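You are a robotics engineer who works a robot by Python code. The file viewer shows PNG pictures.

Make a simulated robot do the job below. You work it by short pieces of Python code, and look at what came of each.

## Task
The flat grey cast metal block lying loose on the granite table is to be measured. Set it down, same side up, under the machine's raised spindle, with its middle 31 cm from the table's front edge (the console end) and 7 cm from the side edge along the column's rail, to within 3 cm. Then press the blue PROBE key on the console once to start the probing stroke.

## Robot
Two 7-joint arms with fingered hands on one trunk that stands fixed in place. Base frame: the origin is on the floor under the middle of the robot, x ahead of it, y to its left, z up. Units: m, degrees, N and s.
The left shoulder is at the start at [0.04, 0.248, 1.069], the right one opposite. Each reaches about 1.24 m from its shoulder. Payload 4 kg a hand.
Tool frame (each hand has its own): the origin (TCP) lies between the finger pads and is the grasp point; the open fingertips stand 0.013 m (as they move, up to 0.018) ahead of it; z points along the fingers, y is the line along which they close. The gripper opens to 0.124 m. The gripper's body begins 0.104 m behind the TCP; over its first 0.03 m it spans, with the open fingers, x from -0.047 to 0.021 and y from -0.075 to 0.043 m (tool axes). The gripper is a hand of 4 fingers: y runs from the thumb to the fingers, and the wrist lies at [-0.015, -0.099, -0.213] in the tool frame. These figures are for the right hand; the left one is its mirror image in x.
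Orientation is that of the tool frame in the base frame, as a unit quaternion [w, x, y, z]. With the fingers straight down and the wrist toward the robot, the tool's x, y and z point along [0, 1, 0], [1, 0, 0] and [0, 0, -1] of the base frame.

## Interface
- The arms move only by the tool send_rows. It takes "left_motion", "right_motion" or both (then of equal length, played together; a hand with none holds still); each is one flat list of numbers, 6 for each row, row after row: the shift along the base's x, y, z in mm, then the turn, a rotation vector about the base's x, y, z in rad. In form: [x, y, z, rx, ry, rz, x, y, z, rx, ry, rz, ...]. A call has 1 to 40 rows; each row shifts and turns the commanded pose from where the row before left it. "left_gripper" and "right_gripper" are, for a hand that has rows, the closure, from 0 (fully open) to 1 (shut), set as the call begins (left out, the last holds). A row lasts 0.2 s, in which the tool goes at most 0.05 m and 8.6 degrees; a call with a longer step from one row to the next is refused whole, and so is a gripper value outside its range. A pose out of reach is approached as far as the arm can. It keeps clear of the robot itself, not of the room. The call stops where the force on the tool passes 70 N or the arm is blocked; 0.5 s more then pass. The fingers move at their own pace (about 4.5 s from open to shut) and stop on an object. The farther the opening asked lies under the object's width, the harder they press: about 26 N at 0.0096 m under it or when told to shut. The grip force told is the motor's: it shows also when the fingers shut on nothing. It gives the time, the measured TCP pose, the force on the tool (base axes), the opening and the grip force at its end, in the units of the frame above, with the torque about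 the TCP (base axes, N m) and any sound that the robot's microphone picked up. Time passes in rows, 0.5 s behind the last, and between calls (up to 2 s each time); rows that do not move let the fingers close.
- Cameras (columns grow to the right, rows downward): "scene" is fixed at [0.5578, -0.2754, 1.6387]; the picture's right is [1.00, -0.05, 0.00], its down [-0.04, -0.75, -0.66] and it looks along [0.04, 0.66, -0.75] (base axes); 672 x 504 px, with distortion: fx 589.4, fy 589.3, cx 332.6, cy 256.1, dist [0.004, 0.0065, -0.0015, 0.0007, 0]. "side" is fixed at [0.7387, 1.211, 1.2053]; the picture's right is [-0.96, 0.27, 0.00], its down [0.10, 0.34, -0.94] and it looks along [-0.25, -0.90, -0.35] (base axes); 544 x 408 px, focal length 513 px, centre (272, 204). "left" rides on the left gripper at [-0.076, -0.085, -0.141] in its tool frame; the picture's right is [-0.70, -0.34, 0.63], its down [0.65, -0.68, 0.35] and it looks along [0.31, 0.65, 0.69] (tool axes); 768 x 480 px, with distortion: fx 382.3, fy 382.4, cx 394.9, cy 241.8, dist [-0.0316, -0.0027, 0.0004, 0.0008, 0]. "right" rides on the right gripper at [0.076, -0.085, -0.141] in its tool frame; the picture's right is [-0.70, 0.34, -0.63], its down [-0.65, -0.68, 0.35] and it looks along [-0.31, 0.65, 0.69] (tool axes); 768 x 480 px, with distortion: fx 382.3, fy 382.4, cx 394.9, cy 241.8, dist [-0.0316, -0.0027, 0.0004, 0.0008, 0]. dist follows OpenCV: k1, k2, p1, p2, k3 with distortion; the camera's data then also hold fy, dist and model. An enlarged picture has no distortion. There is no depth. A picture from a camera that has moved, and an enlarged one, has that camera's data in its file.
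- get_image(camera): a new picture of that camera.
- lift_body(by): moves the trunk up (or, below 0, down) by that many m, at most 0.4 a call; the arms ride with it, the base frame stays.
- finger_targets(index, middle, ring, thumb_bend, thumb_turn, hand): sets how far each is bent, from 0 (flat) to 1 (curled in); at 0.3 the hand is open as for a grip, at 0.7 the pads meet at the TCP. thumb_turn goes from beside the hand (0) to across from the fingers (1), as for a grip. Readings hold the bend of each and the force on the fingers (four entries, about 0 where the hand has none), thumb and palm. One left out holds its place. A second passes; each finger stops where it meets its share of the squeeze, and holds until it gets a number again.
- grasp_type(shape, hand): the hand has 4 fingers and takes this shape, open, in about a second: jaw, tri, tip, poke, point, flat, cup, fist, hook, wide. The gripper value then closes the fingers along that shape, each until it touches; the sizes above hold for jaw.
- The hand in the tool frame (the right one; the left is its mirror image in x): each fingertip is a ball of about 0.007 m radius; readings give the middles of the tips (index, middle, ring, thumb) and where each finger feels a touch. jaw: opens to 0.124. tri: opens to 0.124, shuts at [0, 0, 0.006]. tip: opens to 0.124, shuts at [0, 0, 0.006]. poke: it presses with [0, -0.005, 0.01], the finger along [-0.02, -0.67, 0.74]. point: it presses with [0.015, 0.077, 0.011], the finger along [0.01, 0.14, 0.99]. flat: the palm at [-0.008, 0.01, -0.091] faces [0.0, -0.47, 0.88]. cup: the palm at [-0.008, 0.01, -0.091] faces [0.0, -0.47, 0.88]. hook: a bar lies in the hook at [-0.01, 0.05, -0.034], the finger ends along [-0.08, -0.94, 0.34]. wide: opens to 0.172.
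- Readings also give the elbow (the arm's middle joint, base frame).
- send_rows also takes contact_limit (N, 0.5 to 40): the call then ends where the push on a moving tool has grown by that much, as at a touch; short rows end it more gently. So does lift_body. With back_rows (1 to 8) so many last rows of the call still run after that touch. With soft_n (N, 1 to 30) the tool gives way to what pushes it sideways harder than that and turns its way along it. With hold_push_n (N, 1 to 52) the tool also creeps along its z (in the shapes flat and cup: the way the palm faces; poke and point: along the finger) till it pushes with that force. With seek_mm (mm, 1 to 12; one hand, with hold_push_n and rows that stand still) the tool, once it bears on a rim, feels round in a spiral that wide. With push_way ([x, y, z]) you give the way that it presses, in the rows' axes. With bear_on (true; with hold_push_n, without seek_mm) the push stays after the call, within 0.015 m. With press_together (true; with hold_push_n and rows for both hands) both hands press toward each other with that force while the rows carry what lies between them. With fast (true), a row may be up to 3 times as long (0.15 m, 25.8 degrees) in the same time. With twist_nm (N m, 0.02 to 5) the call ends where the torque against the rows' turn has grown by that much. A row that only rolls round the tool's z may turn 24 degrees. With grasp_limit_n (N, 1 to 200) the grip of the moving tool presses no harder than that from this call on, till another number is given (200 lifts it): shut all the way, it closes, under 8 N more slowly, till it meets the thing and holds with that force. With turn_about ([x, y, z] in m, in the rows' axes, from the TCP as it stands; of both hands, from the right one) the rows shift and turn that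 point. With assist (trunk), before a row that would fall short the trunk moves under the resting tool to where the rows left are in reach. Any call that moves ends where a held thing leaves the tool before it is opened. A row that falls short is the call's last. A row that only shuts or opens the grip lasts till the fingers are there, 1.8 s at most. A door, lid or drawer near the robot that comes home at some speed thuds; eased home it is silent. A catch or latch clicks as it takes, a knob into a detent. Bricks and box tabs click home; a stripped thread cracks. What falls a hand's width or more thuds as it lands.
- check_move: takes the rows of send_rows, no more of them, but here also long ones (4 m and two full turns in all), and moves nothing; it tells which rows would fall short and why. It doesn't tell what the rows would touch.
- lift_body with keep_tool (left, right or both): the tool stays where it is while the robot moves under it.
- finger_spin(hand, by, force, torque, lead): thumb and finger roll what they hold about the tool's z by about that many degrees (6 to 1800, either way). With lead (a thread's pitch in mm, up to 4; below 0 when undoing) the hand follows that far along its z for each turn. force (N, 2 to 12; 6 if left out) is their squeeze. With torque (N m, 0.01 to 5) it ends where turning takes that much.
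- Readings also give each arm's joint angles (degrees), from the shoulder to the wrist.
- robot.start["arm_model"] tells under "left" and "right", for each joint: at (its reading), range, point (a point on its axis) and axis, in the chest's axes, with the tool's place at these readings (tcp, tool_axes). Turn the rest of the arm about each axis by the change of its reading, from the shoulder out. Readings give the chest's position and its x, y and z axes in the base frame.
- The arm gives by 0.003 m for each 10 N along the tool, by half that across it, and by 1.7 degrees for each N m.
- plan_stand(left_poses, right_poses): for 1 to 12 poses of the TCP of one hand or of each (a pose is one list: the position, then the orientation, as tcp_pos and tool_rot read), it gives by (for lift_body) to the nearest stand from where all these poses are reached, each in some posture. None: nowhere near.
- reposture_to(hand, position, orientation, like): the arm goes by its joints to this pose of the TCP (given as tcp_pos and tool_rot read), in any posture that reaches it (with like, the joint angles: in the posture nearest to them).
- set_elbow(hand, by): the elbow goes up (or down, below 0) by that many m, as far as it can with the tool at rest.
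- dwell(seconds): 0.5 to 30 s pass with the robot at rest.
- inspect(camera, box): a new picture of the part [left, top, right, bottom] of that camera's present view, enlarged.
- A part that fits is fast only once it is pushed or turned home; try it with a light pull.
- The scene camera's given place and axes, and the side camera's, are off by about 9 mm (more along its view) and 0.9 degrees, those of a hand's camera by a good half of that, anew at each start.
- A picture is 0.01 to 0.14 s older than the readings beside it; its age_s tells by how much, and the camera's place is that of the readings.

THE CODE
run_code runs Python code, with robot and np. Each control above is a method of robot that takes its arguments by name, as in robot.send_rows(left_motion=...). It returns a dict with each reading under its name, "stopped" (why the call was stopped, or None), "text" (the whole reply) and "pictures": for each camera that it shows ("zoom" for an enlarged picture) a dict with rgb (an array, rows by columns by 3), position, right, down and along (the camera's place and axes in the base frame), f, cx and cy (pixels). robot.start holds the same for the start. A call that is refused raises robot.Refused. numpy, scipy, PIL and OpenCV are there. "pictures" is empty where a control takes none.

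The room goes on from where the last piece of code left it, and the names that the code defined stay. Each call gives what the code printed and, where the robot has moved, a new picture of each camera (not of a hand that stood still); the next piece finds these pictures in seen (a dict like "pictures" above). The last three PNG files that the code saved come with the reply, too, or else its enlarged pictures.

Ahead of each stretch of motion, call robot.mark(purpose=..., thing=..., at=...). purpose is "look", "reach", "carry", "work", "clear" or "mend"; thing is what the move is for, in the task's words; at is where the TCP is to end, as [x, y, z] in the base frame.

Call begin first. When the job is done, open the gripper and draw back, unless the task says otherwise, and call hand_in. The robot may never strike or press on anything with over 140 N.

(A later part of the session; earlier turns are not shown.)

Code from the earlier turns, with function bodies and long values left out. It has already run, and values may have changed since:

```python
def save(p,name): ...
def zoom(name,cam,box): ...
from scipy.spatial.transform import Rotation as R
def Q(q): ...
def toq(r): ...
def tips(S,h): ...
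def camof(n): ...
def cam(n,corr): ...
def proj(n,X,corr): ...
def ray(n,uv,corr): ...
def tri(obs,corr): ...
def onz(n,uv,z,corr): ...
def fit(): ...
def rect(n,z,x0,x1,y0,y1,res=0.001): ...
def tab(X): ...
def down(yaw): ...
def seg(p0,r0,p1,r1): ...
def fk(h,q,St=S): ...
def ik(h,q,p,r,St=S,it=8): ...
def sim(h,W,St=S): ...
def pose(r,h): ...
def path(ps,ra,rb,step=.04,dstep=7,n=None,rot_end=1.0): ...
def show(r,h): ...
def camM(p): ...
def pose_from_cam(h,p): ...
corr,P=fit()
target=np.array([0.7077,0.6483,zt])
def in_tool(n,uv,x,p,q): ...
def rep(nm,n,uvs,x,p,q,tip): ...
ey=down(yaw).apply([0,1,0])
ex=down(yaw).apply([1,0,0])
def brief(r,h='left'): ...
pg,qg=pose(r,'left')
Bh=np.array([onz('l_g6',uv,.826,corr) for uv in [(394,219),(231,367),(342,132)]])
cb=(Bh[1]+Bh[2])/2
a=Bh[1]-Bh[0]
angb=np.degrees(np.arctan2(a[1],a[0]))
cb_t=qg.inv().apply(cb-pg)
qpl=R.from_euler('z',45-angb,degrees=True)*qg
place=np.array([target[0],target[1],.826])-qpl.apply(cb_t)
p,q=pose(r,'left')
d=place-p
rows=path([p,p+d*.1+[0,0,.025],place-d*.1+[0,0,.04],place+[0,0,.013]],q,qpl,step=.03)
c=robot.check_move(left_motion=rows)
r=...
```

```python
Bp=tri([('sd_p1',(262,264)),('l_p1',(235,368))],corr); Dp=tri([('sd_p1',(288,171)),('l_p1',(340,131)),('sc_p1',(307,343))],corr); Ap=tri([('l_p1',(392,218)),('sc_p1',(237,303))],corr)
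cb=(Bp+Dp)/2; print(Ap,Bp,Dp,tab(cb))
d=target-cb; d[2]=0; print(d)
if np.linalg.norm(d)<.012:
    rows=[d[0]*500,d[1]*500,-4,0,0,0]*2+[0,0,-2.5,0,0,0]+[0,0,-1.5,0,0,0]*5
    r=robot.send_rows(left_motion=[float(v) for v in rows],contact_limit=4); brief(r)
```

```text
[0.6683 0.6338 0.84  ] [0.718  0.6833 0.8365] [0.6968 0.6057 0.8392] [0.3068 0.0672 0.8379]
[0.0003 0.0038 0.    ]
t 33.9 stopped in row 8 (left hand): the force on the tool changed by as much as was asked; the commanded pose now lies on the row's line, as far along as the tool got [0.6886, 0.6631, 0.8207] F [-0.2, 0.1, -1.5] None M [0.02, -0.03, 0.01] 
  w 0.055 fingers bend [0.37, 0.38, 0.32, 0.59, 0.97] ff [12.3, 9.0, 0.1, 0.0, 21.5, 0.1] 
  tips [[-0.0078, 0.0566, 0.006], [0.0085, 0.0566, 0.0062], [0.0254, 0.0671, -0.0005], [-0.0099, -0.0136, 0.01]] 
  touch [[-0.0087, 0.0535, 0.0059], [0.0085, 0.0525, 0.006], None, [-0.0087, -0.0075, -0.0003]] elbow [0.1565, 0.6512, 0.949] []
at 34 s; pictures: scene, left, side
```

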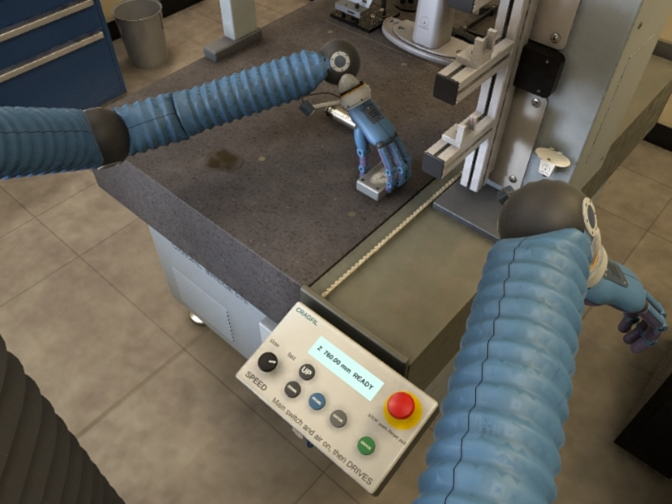

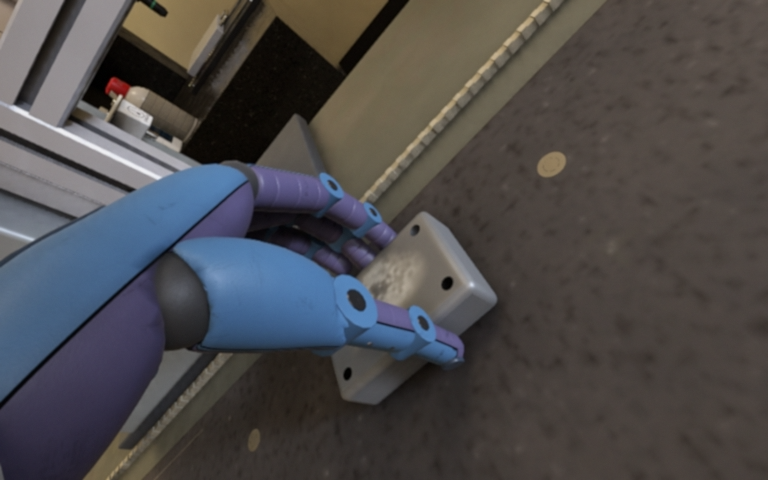

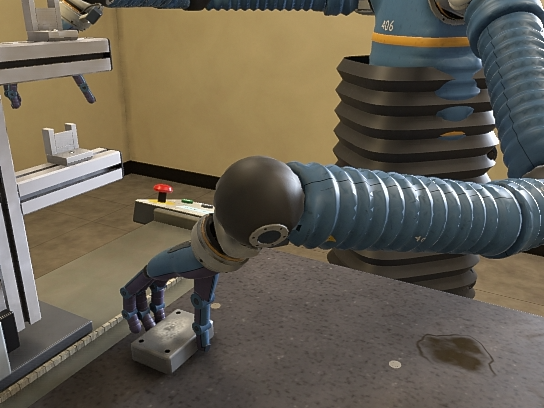

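```python
park=np.array([.48,.70,.99])
robot.mark(purpose='clear',thing='flat grey cast metal block',at=[float(v) for v in park])
r=robot.finger_targets(index=.29,middle=.29,ring=.3,thumb_bend=.45,hand='left'); brief(r)
ft=np.array(r['left_fingertips'])
if max(r['left_finger forces'])<.6 and ft[3][1]<-.019 and min(ft[:2,1])>.061:
    p,q=pose(r,'left')
    rows=path([p,p+[0,0,.05],p+[-.01,.005,.13],park],q,q)
    c=robot.check_move(left_motion=rows); print(c['text'])
    if 'every row is in reach' in c['text']:
        r=robot.send_rows(left_motion=rows); brief(r)
zoom('sd_p2','side',[60,260,260,408]); zoom('sc_p2','scene',[320,140,450,240]); zoom('sc_con2','scene',[230,280,450,500])
```

```text
t 35.1 None [0.6886, 0.6632, 0.8206] F [0.6, 0.2, 0.0] [-0.18, 0.19, -0.51] M [-0.01, 0.02, -0.01] 
  w 0.0958 fingers bend [0.28, 0.28, 0.3, 0.41, 0.98] ff [0.0, 0.0, 0.0, 0.1, 0.0, 0.0] 
  tips [[-0.0087, 0.0731, 0.004], [0.0091, 0.074, 0.0052], [0.0252, 0.07, 0.0002], [-0.0033, -0.0379, 0.0099]] 
  touch None elbow [0.1565, 0.6512, 0.949] []
every row is in reach
left fingertips at the last pose, as now bent (base frame): [[0.524, 0.642, 0.991], [0.537, 0.652, 0.99], [0.546, 0.666, 0.995], [0.453, 0.727, 0.978]]
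t 37.7 None [0.4784, 0.7026, 0.9913] F [-0.5, 0.2, -0.4] None M [0.02, -0.01, -0.02] 
  w 0.0869 fingers bend [0.28, 0.28, 0.3, 0.32, 0.99] ff [0.0, 0.0, 0.0, 0.1, 0.0, 0.0] 
  tips [[-0.0087, 0.0731, 0.004], [0.0091, 0.074, 0.0052], [0.0252, 0.07, 0.0002], [-0.0039, -0.0289, 0.0115]] 
  touch None elbow [0.0001, 0.6928, 0.9742] []
sd_p2 1394.3 576.6 -146.9 (408, 544, 3)
sc_p2 2981.6 71.0 586.5 (506, 672, 3)
sc_con2 1352.2 319.1 -54.9 (506, 672, 3)
at 38 s; pictures: scene, left, side, sd_p2.png, sc_p2.png, sc_con2.png
```

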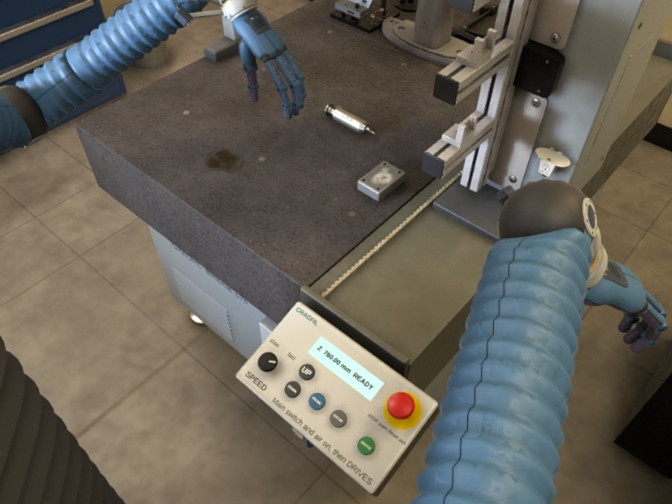

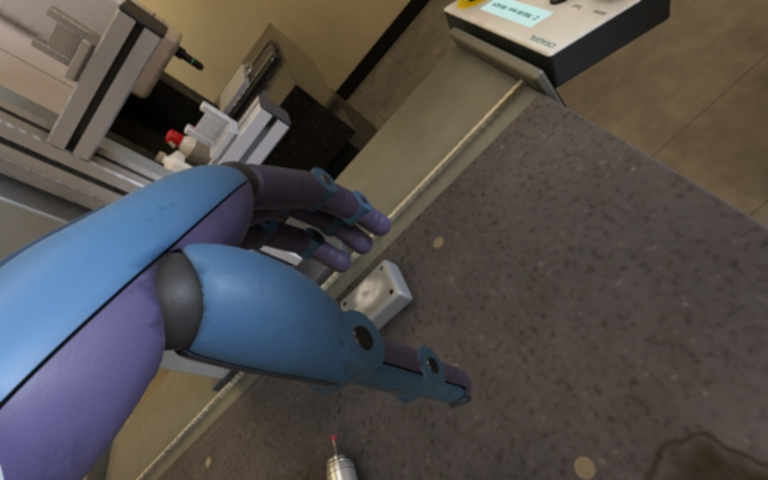

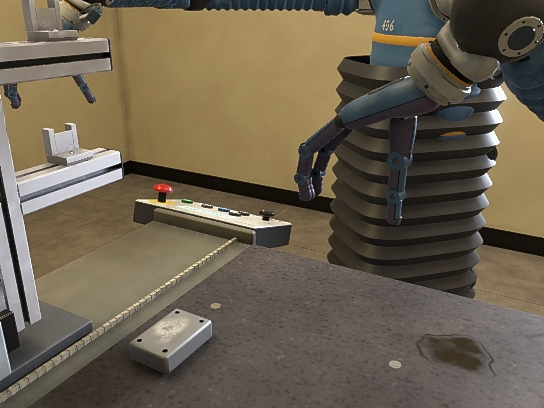

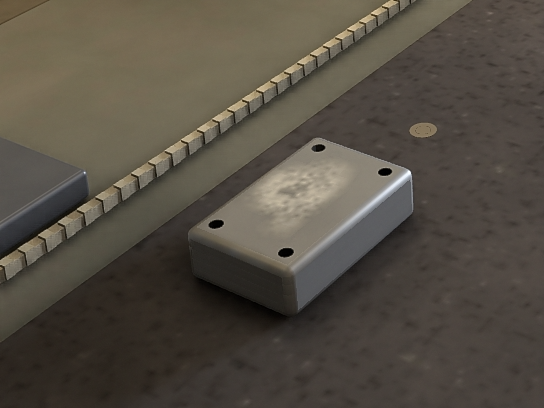

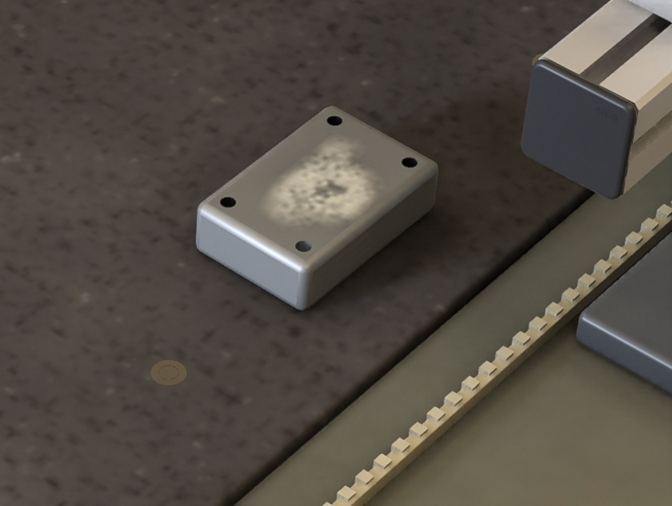

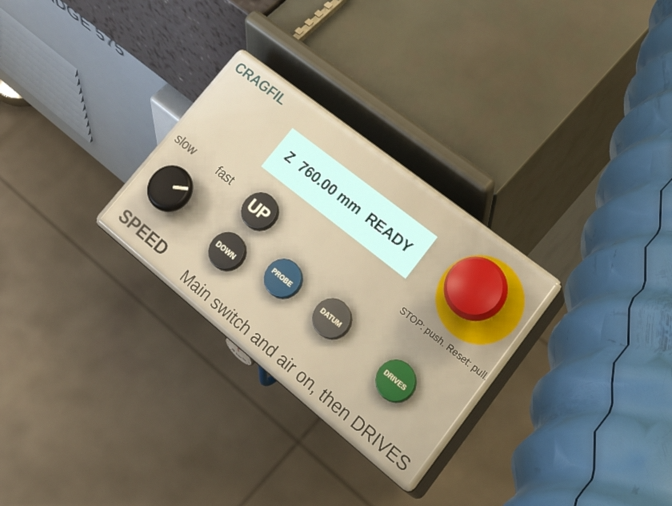

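```python
HF=[[('sc_p2',(228,202)),('sd_p2',(384,171))],[('sc_p2',(334,120)),('sd_p2',(286,252))],[('sc_p2',(409,162)),('sd_p2',(216,224))],[('sc_p2',(303,246)),('sd_p2',(318,148))]]
BF=np.array([tri(o,corr) for o in HF]); print(BF,tab(BF.mean(0)))
key=P['probe']; nk=np.array([-.202,-.202,.958]); nk/=np.linalg.norm(nk)
fa=np.array([.01,.14,.99]); fa/=np.linalg.norm(fa); tipt=np.array([.015,.077,.011])
p,q=pose(r,'right')
for yw in [15,30,45]:
    q0=down(yw); v=q0.apply(fa); ax=np.cross(v,-nk); qk=R.from_rotvec(ax/np.linalg.norm(ax)*np.arcsin(np.linalg.norm(ax)))*q0
    pk=key-qk.apply(tipt); prek=pk+nk*.04
    rows=path([p,prek+nk*.15,prek],q,qk)
    print(yw,pk,robot.check_move(right_motion=rows+list(-nk*50)+[0,0,0])['text'])
    sim('right',[(p,q),(prek+nk*.1,qk),(pk,qk)],r)
```

```text
[[0.6698 0.638  0.825 ]
 [0.7194 0.6874 0.8246]
 [0.7476 0.6589 0.8244]
 [0.6977 0.6098 0.8247]] [0.3105 0.0692 0.8247]
15 [0.4806 0.1243 0.7873] every row is in reach
right fingertips at the last pose, as now bent (base frame): [[0.546, 0.151, 0.784], [0.55, 0.135, 0.782], [0.556, 0.118, 0.785], [0.415, 0.106, 0.772]]
[  80.   25.  -99.  136. -151.   86.  -79.] elbow [ 0.4891 -0.4367  1.152 ] wrist [0.3465 0.0219 1.1183] err 0.0
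[  72.   22. -107.  124. -163.   78.  -78.] elbow [ 0.4776 -0.4109  1.0766] wrist [0.3748 0.0502 0.9842] err 0.0
30 [0.4917 0.1083 0.7862] every row is in reach
right fingertips at the last pose, as now bent (base frame): [[0.548, 0.15, 0.784], [0.557, 0.135, 0.783], [0.566, 0.12, 0.787], [0.433, 0.074, 0.769]]
[  81.   30. -100.  136. -151.   75.  -95.] elbow [ 0.4727 -0.4766  1.1596] wrist [ 0.3675 -0.0089  1.1163] err 0.0
[  72.   26. -106.  124. -163.   68.  -94.] elbow [ 0.4641 -0.4472  1.0789] wrist [0.3958 0.0194 0.9821] err 0.0
45 [0.5063 0.0954 0.7866] every row is in reach
right fingertips at the last pose, as now bent (base frame): [[0.55, 0.149, 0.785], [0.562, 0.137, 0.785], [0.574, 0.125, 0.79], [0.459, 0.047, 0.768]]
[  82.   34. -100.  134. -148.   64. -111.] elbow [ 0.4575 -0.508   1.1701] wrist [ 0.3953 -0.0336  1.1169] err 0.0
[  72.   30. -104.  123. -160.   57. -111.] elbow [ 0.453  -0.4748  1.0848] wrist [ 0.4236 -0.0053  0.9828] err 0.0
at 38 s; pictures: scene, side
```

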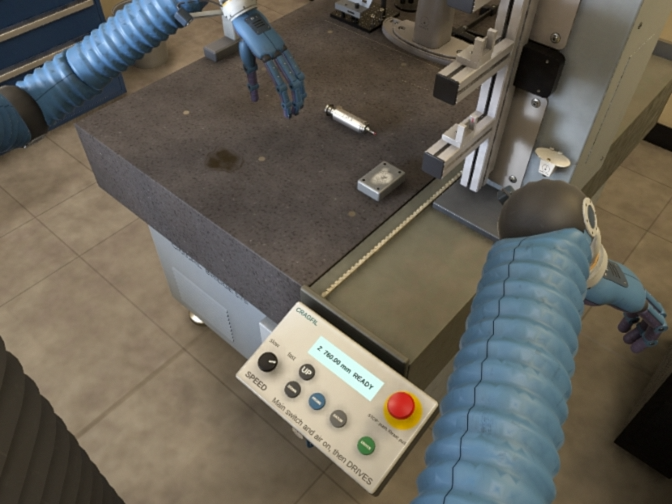

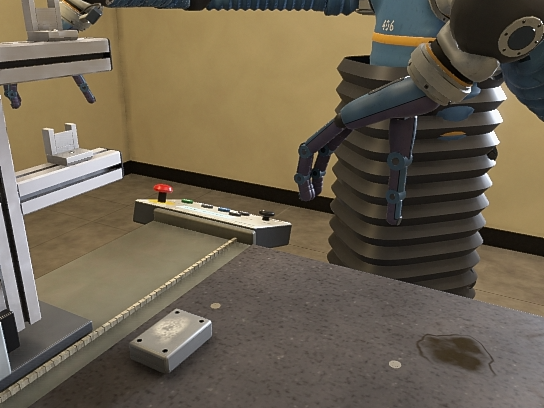

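```python
q0=down(30); v=q0.apply(fa); ax=np.cross(v,-nk); qk=R.from_rotvec(ax/np.linalg.norm(ax)*np.arcsin(np.linalg.norm(ax)))*q0
pk=key-qk.apply(tipt); prek=pk+nk*.035
robot.mark(purpose='reach',thing='blue PROBE key',at=[float(v) for v in pk])
r=robot.grasp_type(shape='point',hand='right'); brief(r,'right')
p,q=pose(r,'right')
rows=path([p,prek+[0.03,0,.16],prek],q,qk)
c=robot.check_move(right_motion=rows); print(c['text'])
if 'every row is in reach' in c['text']:
    r=robot.send_rows(right_motion=rows); brief(r,'right'); print(tips(r,'right'),key)
zoom('sd_k1','side',[150,130,310,250]); zoom('sc_k1','scene',[240,330,390,450]); zoom('r_k1','right',[240,100,540,340])
```

```text
t 39.3 None [0.8724, 0.1091, 1.0277] F [0.5, 0.0, -0.2] None M [-0.01, 0.02, 0.01] 
  w 0.0 point bend [0.24, 0.97, 0.98, 1.0, 0.86] ff [0.0, 0.0, 0.1, 0.0, 0.1, 0.1] 
  tips [[0.0155, 0.0776, 0.0041], [-0.009, -0.0123, -0.0632], [-0.0229, -0.0129, -0.0733], [0.0209, 0.0513, -0.0308]] 
  touch None elbow [0.5295, -0.3293, 1.2475] []
every row is in reach
right fingertips at the last pose, as now bent (base frame): [[0.543, 0.152, 0.83], [0.472, 0.078, 0.883], [0.478, 0.064, 0.891], [0.514, 0.139, 0.861]]
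t 43.4 None [0.4832, 0.0997, 0.8231] F [-0.5, 0.6, 0.0] None M [0.0, 0.01, 0.02] 
  w 0.0 point bend [0.25, 1.0, 1.0, 1.0, 0.89] ff [0.0, 0.0, 0.1, 0.0, 0.0, 0.0] 
  tips [[0.0154, 0.0774, 0.0037], [-0.0087, -0.0115, -0.0695], [-0.0237, -0.0128, -0.0761], [0.0204, 0.0487, -0.0308]] 
  touch None elbow [0.4707, -0.4567, 1.1048] []
[[0.5418 0.1521 0.8312]
 [0.4719 0.0776 0.8896]
 [0.4779 0.0632 0.8949]
 [0.5118 0.1376 0.8616]] [0.5509 0.1609 0.787 ]
sd_k1 1742.8 414.8 251.6 (408, 544, 3)
sc_k1 2479.6 410.3 -311.3 (506, 672, 3)
r_k1 757.3 394.2 283.9 (480, 768, 3)
at 43 s; pictures: scene, right, left, side, sd_k1.png, sc_k1.png, r_k1.png
```

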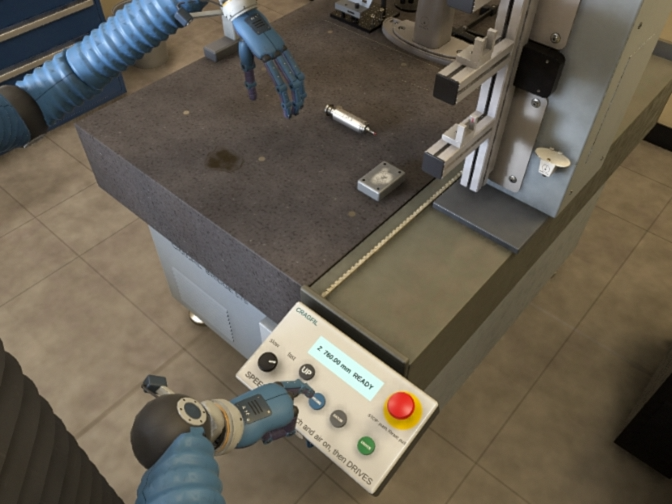

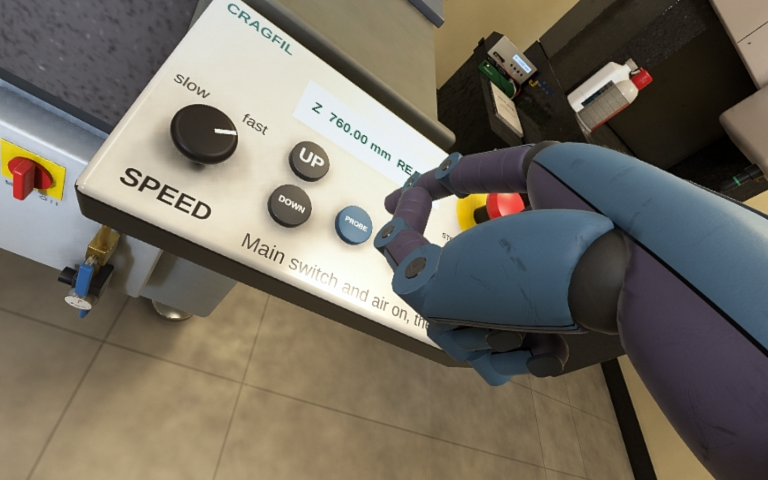

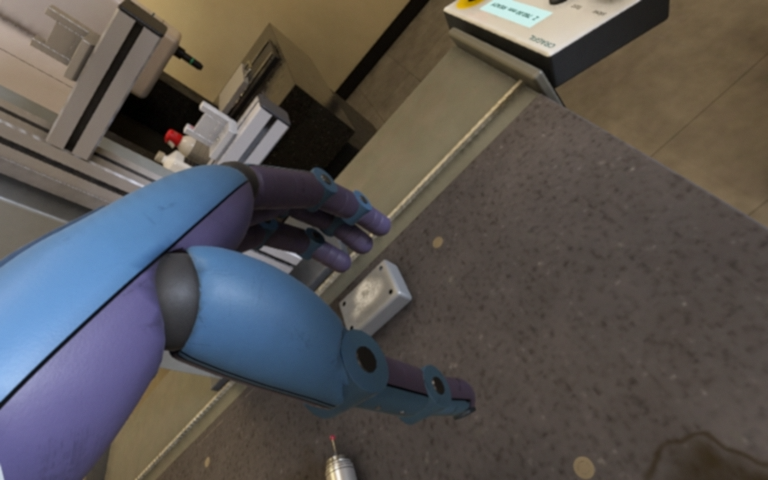

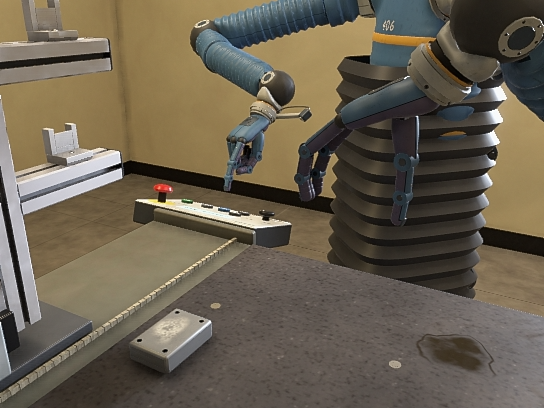

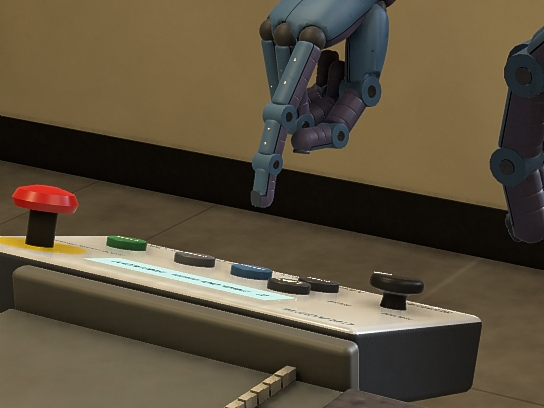

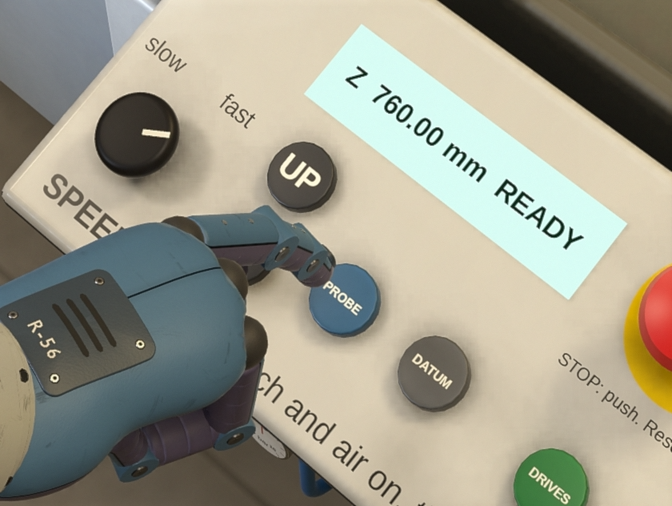

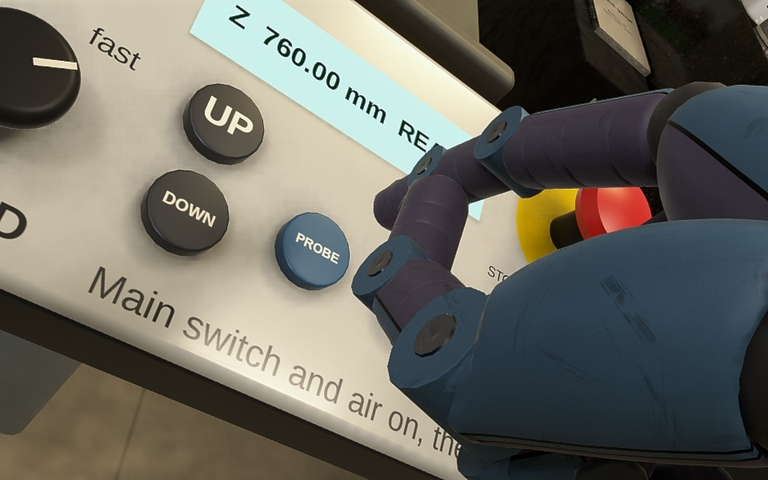

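```python
ft=tri([('sd_k1',(262,196)),('sc_k1',(316,270)),('r_k1',(397,208))],corr); kk=tri([('sd_k1',(251,267)),('sc_k1',(344,298)),('r_k1',(317,248))],corr)
d=kk-ft; gap=-(d@nk)-.007; lat=d-(d@nk)*nk; print(ft,kk,gap,lat)
if np.linalg.norm(lat)<.006 and .03<gap<.045:
    robot.mark(purpose='work',thing='blue PROBE key',at=[float(v) for v in pk-nk*.003])
    a=(lat-nk*(gap-.005))*1000/7
    rows=(list(a)+[0,0,0])*7+(list(-nk*3)+[0,0,0])+(list(-nk*1.6)+[0,0,0])*8+(list(nk*8)+[0,0,0])+(list(nk*16)+[0,0,0])*2
    r=robot.send_rows(right_motion=[float(v) for v in rows],contact_limit=8,back_rows=3); show(r,'right')
zoom('sc_k2','scene',[240,310,420,450])
```

```text
[0.5405 0.1534 0.8296] [0.5502 0.1641 0.7856] 0.03925760496463676 [0.0004 0.0013 0.0004]
stopped None t 48.0
   time_s: 48.0
   right_tcp_pos: [0.4853, 0.1, 0.8204]
   right_tool_rot: [0.005, 0.494, 0.866, 0.077]
   right_contact_force: [-1.0, 0.1, -0.1]
   right_moment: [-0.01, -0.01, -0.03]
   right_width: 0.0
   right_finger_force: 0.0
   right_shape: point
   right_bend: [0.25, 1.0, 1.0, 1.0, 0.89]
   right_finger forces: [0.1, 0.1, 0.1, 0.1, 0.0, 0.0]
   right_fingertips: [[0.0145, 0.0783, 0.005], [-0.0087, -0.0115, -0.0695], [-0.0237, -0.0128, -0.0761], [0.0204, 0.0487, -0.0308]]
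   right_joint angles: [74.6, 27.9, -105.0, 128.0, -160.7, 69.5, -93.4]
   right_elbow: [0.4668, -0.4607, 1.103]
   right joints allow a turn about the tool's z of: [330.0, -100.0]
   a touch in row 15; it went on from row 17
   trunk travel left (down, up): [-0.402, 0.076]
   chest position: [-0.0223, 0.0042, 1.2442]
   chest axes: [[0.9998, 0.0, -0.0178], [0.0, 1.0, -0.0035], [0.0178, 0.0035, 0.9998]]
   heard: click
sc_k2 2124.8 345.5 -194.4 (506, 672, 3)
at 48 s; pictures: scene, side, sc_k2.png
```

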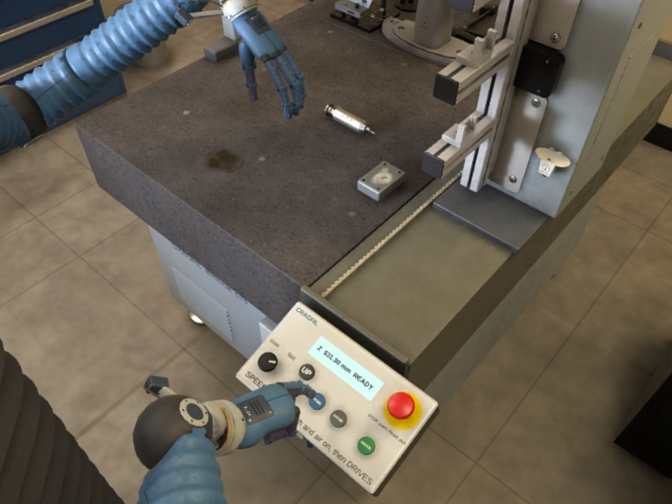

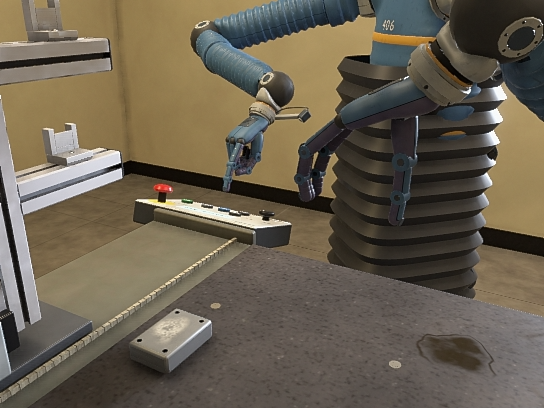

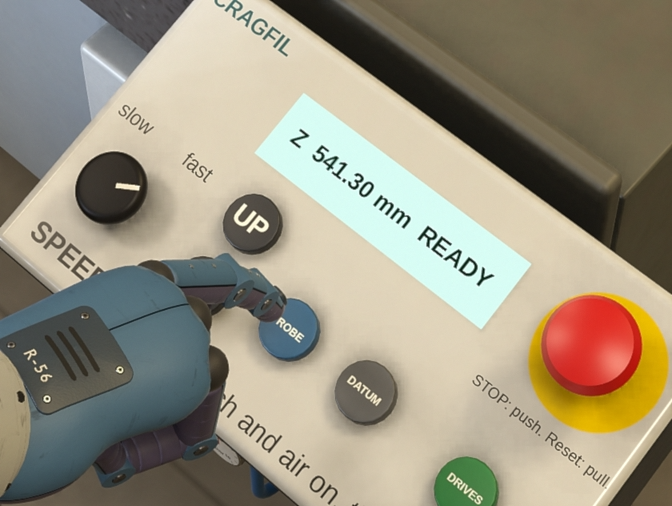

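```python
p,q=pose(r,'right'); back=p+np.array([0.0,-.09,.11])
robot.mark(purpose='clear',thing='blue PROBE key',at=[float(v) for v in back])
r=robot.send_rows(right_motion=path([p,p+nk*.06,back],q,q)); brief(r,'right'); brief(r,'left')
zoom('sc_k3','scene',[240,310,450,480])
```

```text
t 50.1 None [0.4839, 0.0124, 0.931] F [0.4, -0.8, -0.2] None M [0.0, -0.02, 0.03] 
  w 0.0 point bend [0.25, 1.0, 1.0, 1.0, 0.89] ff [0.0, 0.1, 0.1, 0.0, 0.0, 0.0] 
  tips [[0.0145, 0.0783, 0.005], [-0.0087, -0.0115, -0.0695], [-0.0237, -0.0128, -0.0761], [0.0204, 0.0487, -0.0308]] 
  touch None elbow [0.4326, -0.5574, 1.1886] []
t 50.1 None [0.4786, 0.7028, 0.9908] F [0.0, 0.4, -0.4] None M [0.03, -0.02, -0.01] 
  w 0.0907 fingers bend [0.28, 0.28, 0.3, 0.41, 0.98] ff [0.1, 0.0, 0.0, 0.0, 0.0, 0.0] 
  tips [[-0.0087, 0.0731, 0.004], [0.0091, 0.074, 0.0052], [0.0252, 0.07, 0.0002], [-0.0032, -0.033, 0.0103]] 
  touch None elbow [-0.0004, 0.6937, 0.9734] []
sc_k3 1750.1 299.3 -160.2 (506, 672, 3)
at 50 s; pictures: scene, right, side, sc_k3.png
```

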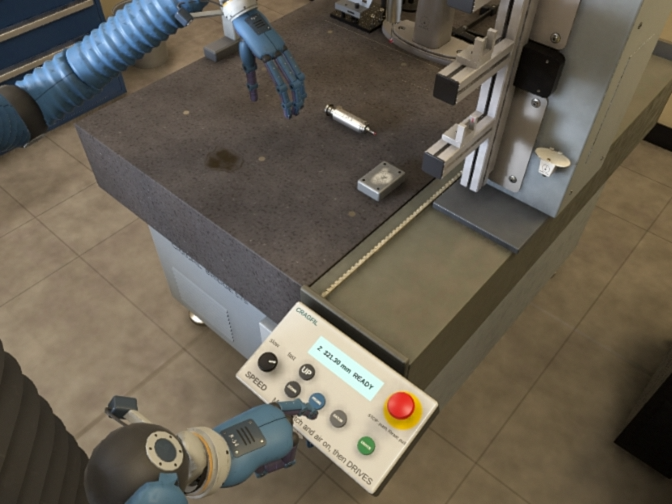

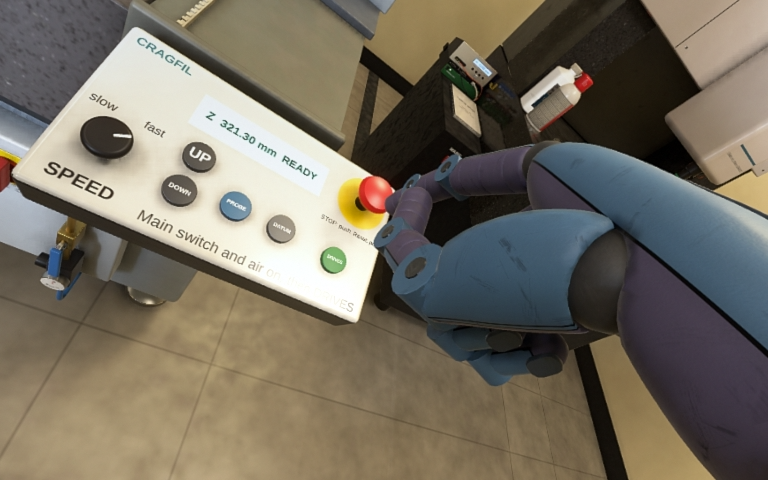

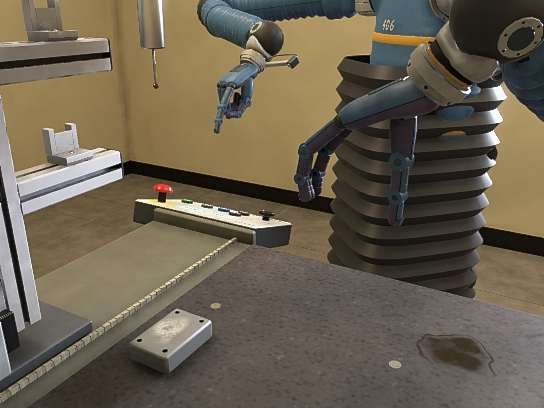

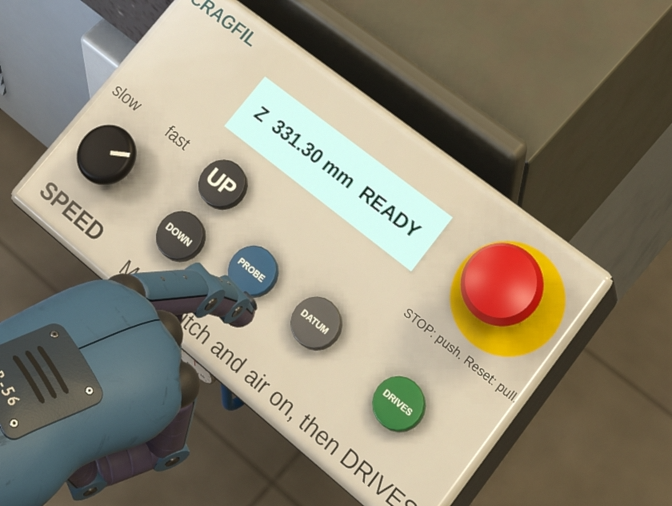

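```python
r=robot.grasp_type(shape='jaw',hand='right')
r=robot.dwell(seconds=3.0); print([l for l in r['text'].split('\n') if 'heard' in l or 'width' in l])
zoom('sc_k4','scene',[240,310,450,480]); zoom('sd_e1','side',[60,220,280,400])
```

```text
['left_width: 0.0882', 'right_width: 0.1182']
sc_k4 1750.1 299.3 -160.2 (506, 672, 3)
sd_e1 1161.9 503.2 -36.3 (408, 544, 3)
at 57 s; pictures: scene, right, left, side, sc_k4.png, sd_e1.png
```

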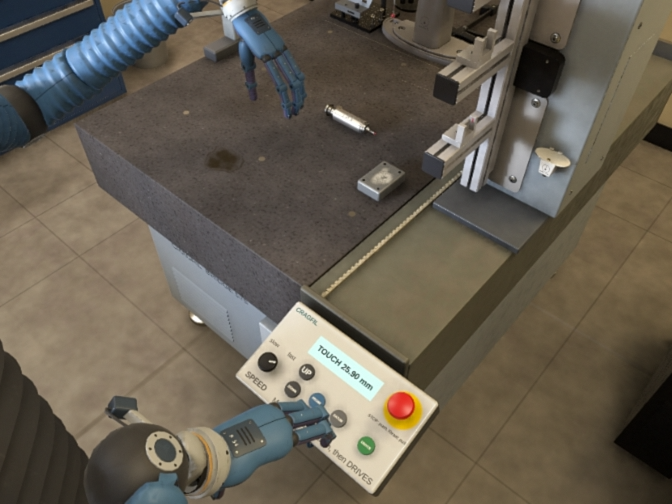

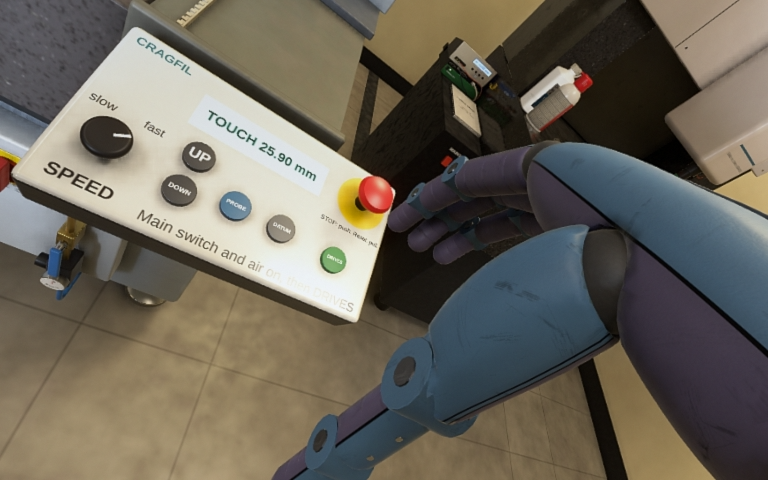

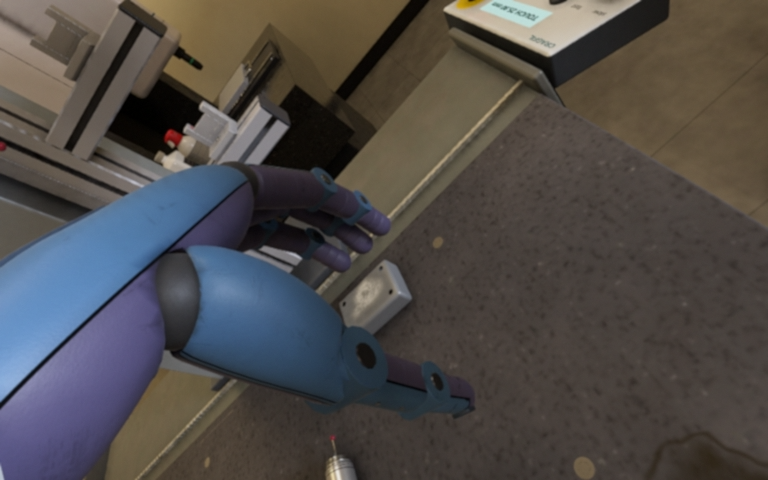

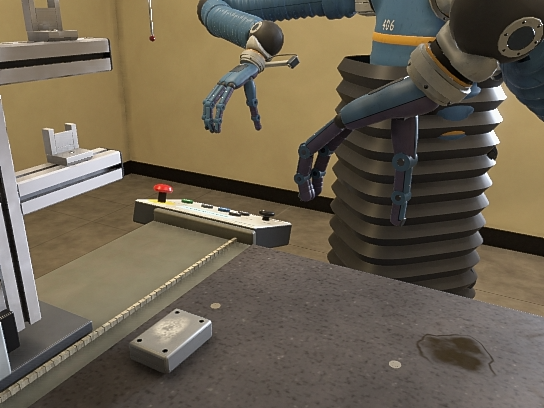

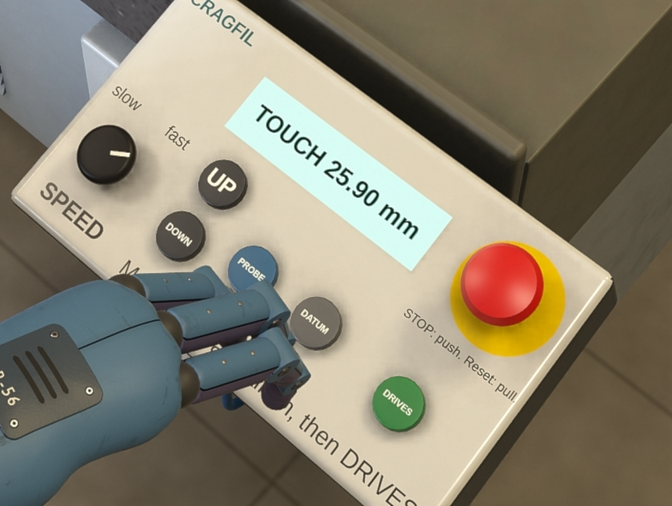

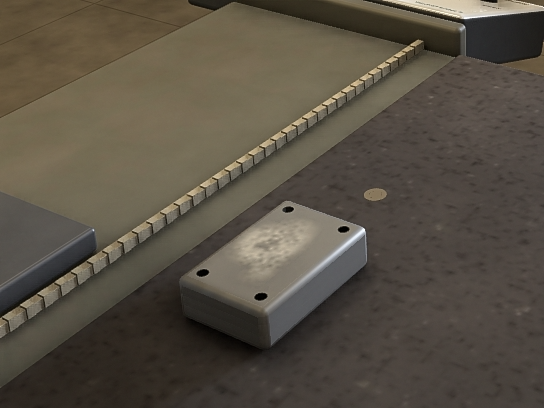

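```python
r=robot.dwell(seconds=2.5)
zoom('sc_k5','scene',[240,310,450,480]); zoom('sd_e2','side',[60,220,280,400])
print(tab(np.mean([onz('sd_e2',uv,.8247,corr) for uv in [(288,209),(343,229),(260,296),(202,272)]],0)))
```

```text
sc_k5 1750.1 299.3 -160.2 (506, 672, 3)
sd_e2 1161.9 503.2 -36.3 (408, 544, 3)
[0.3106 0.0686 0.8247]
at 61 s; pictures: scene, side, sc_k5.png, sd_e2.png
```

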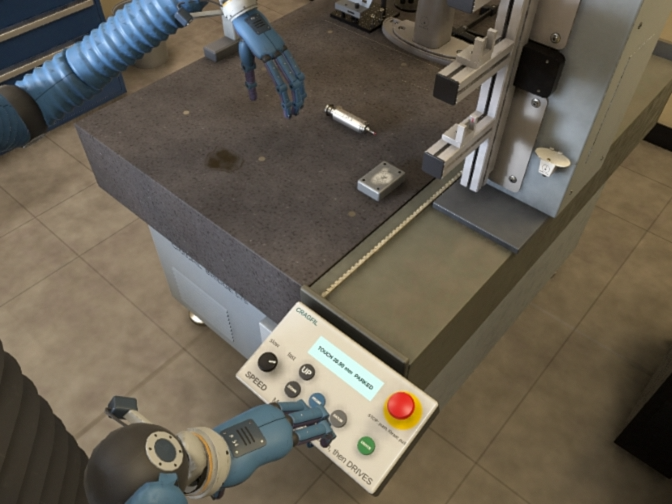

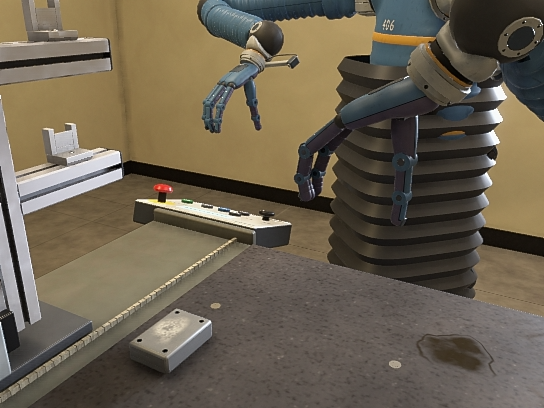

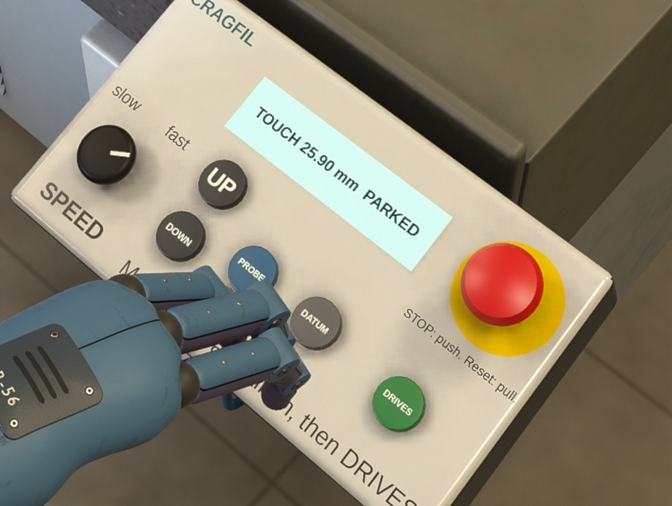

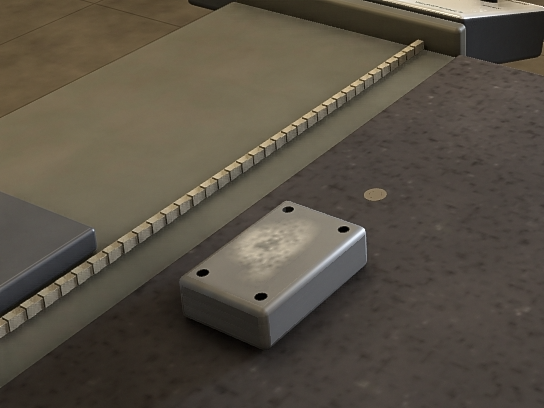

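Request:
hand_in()

```text
Handed in.
```

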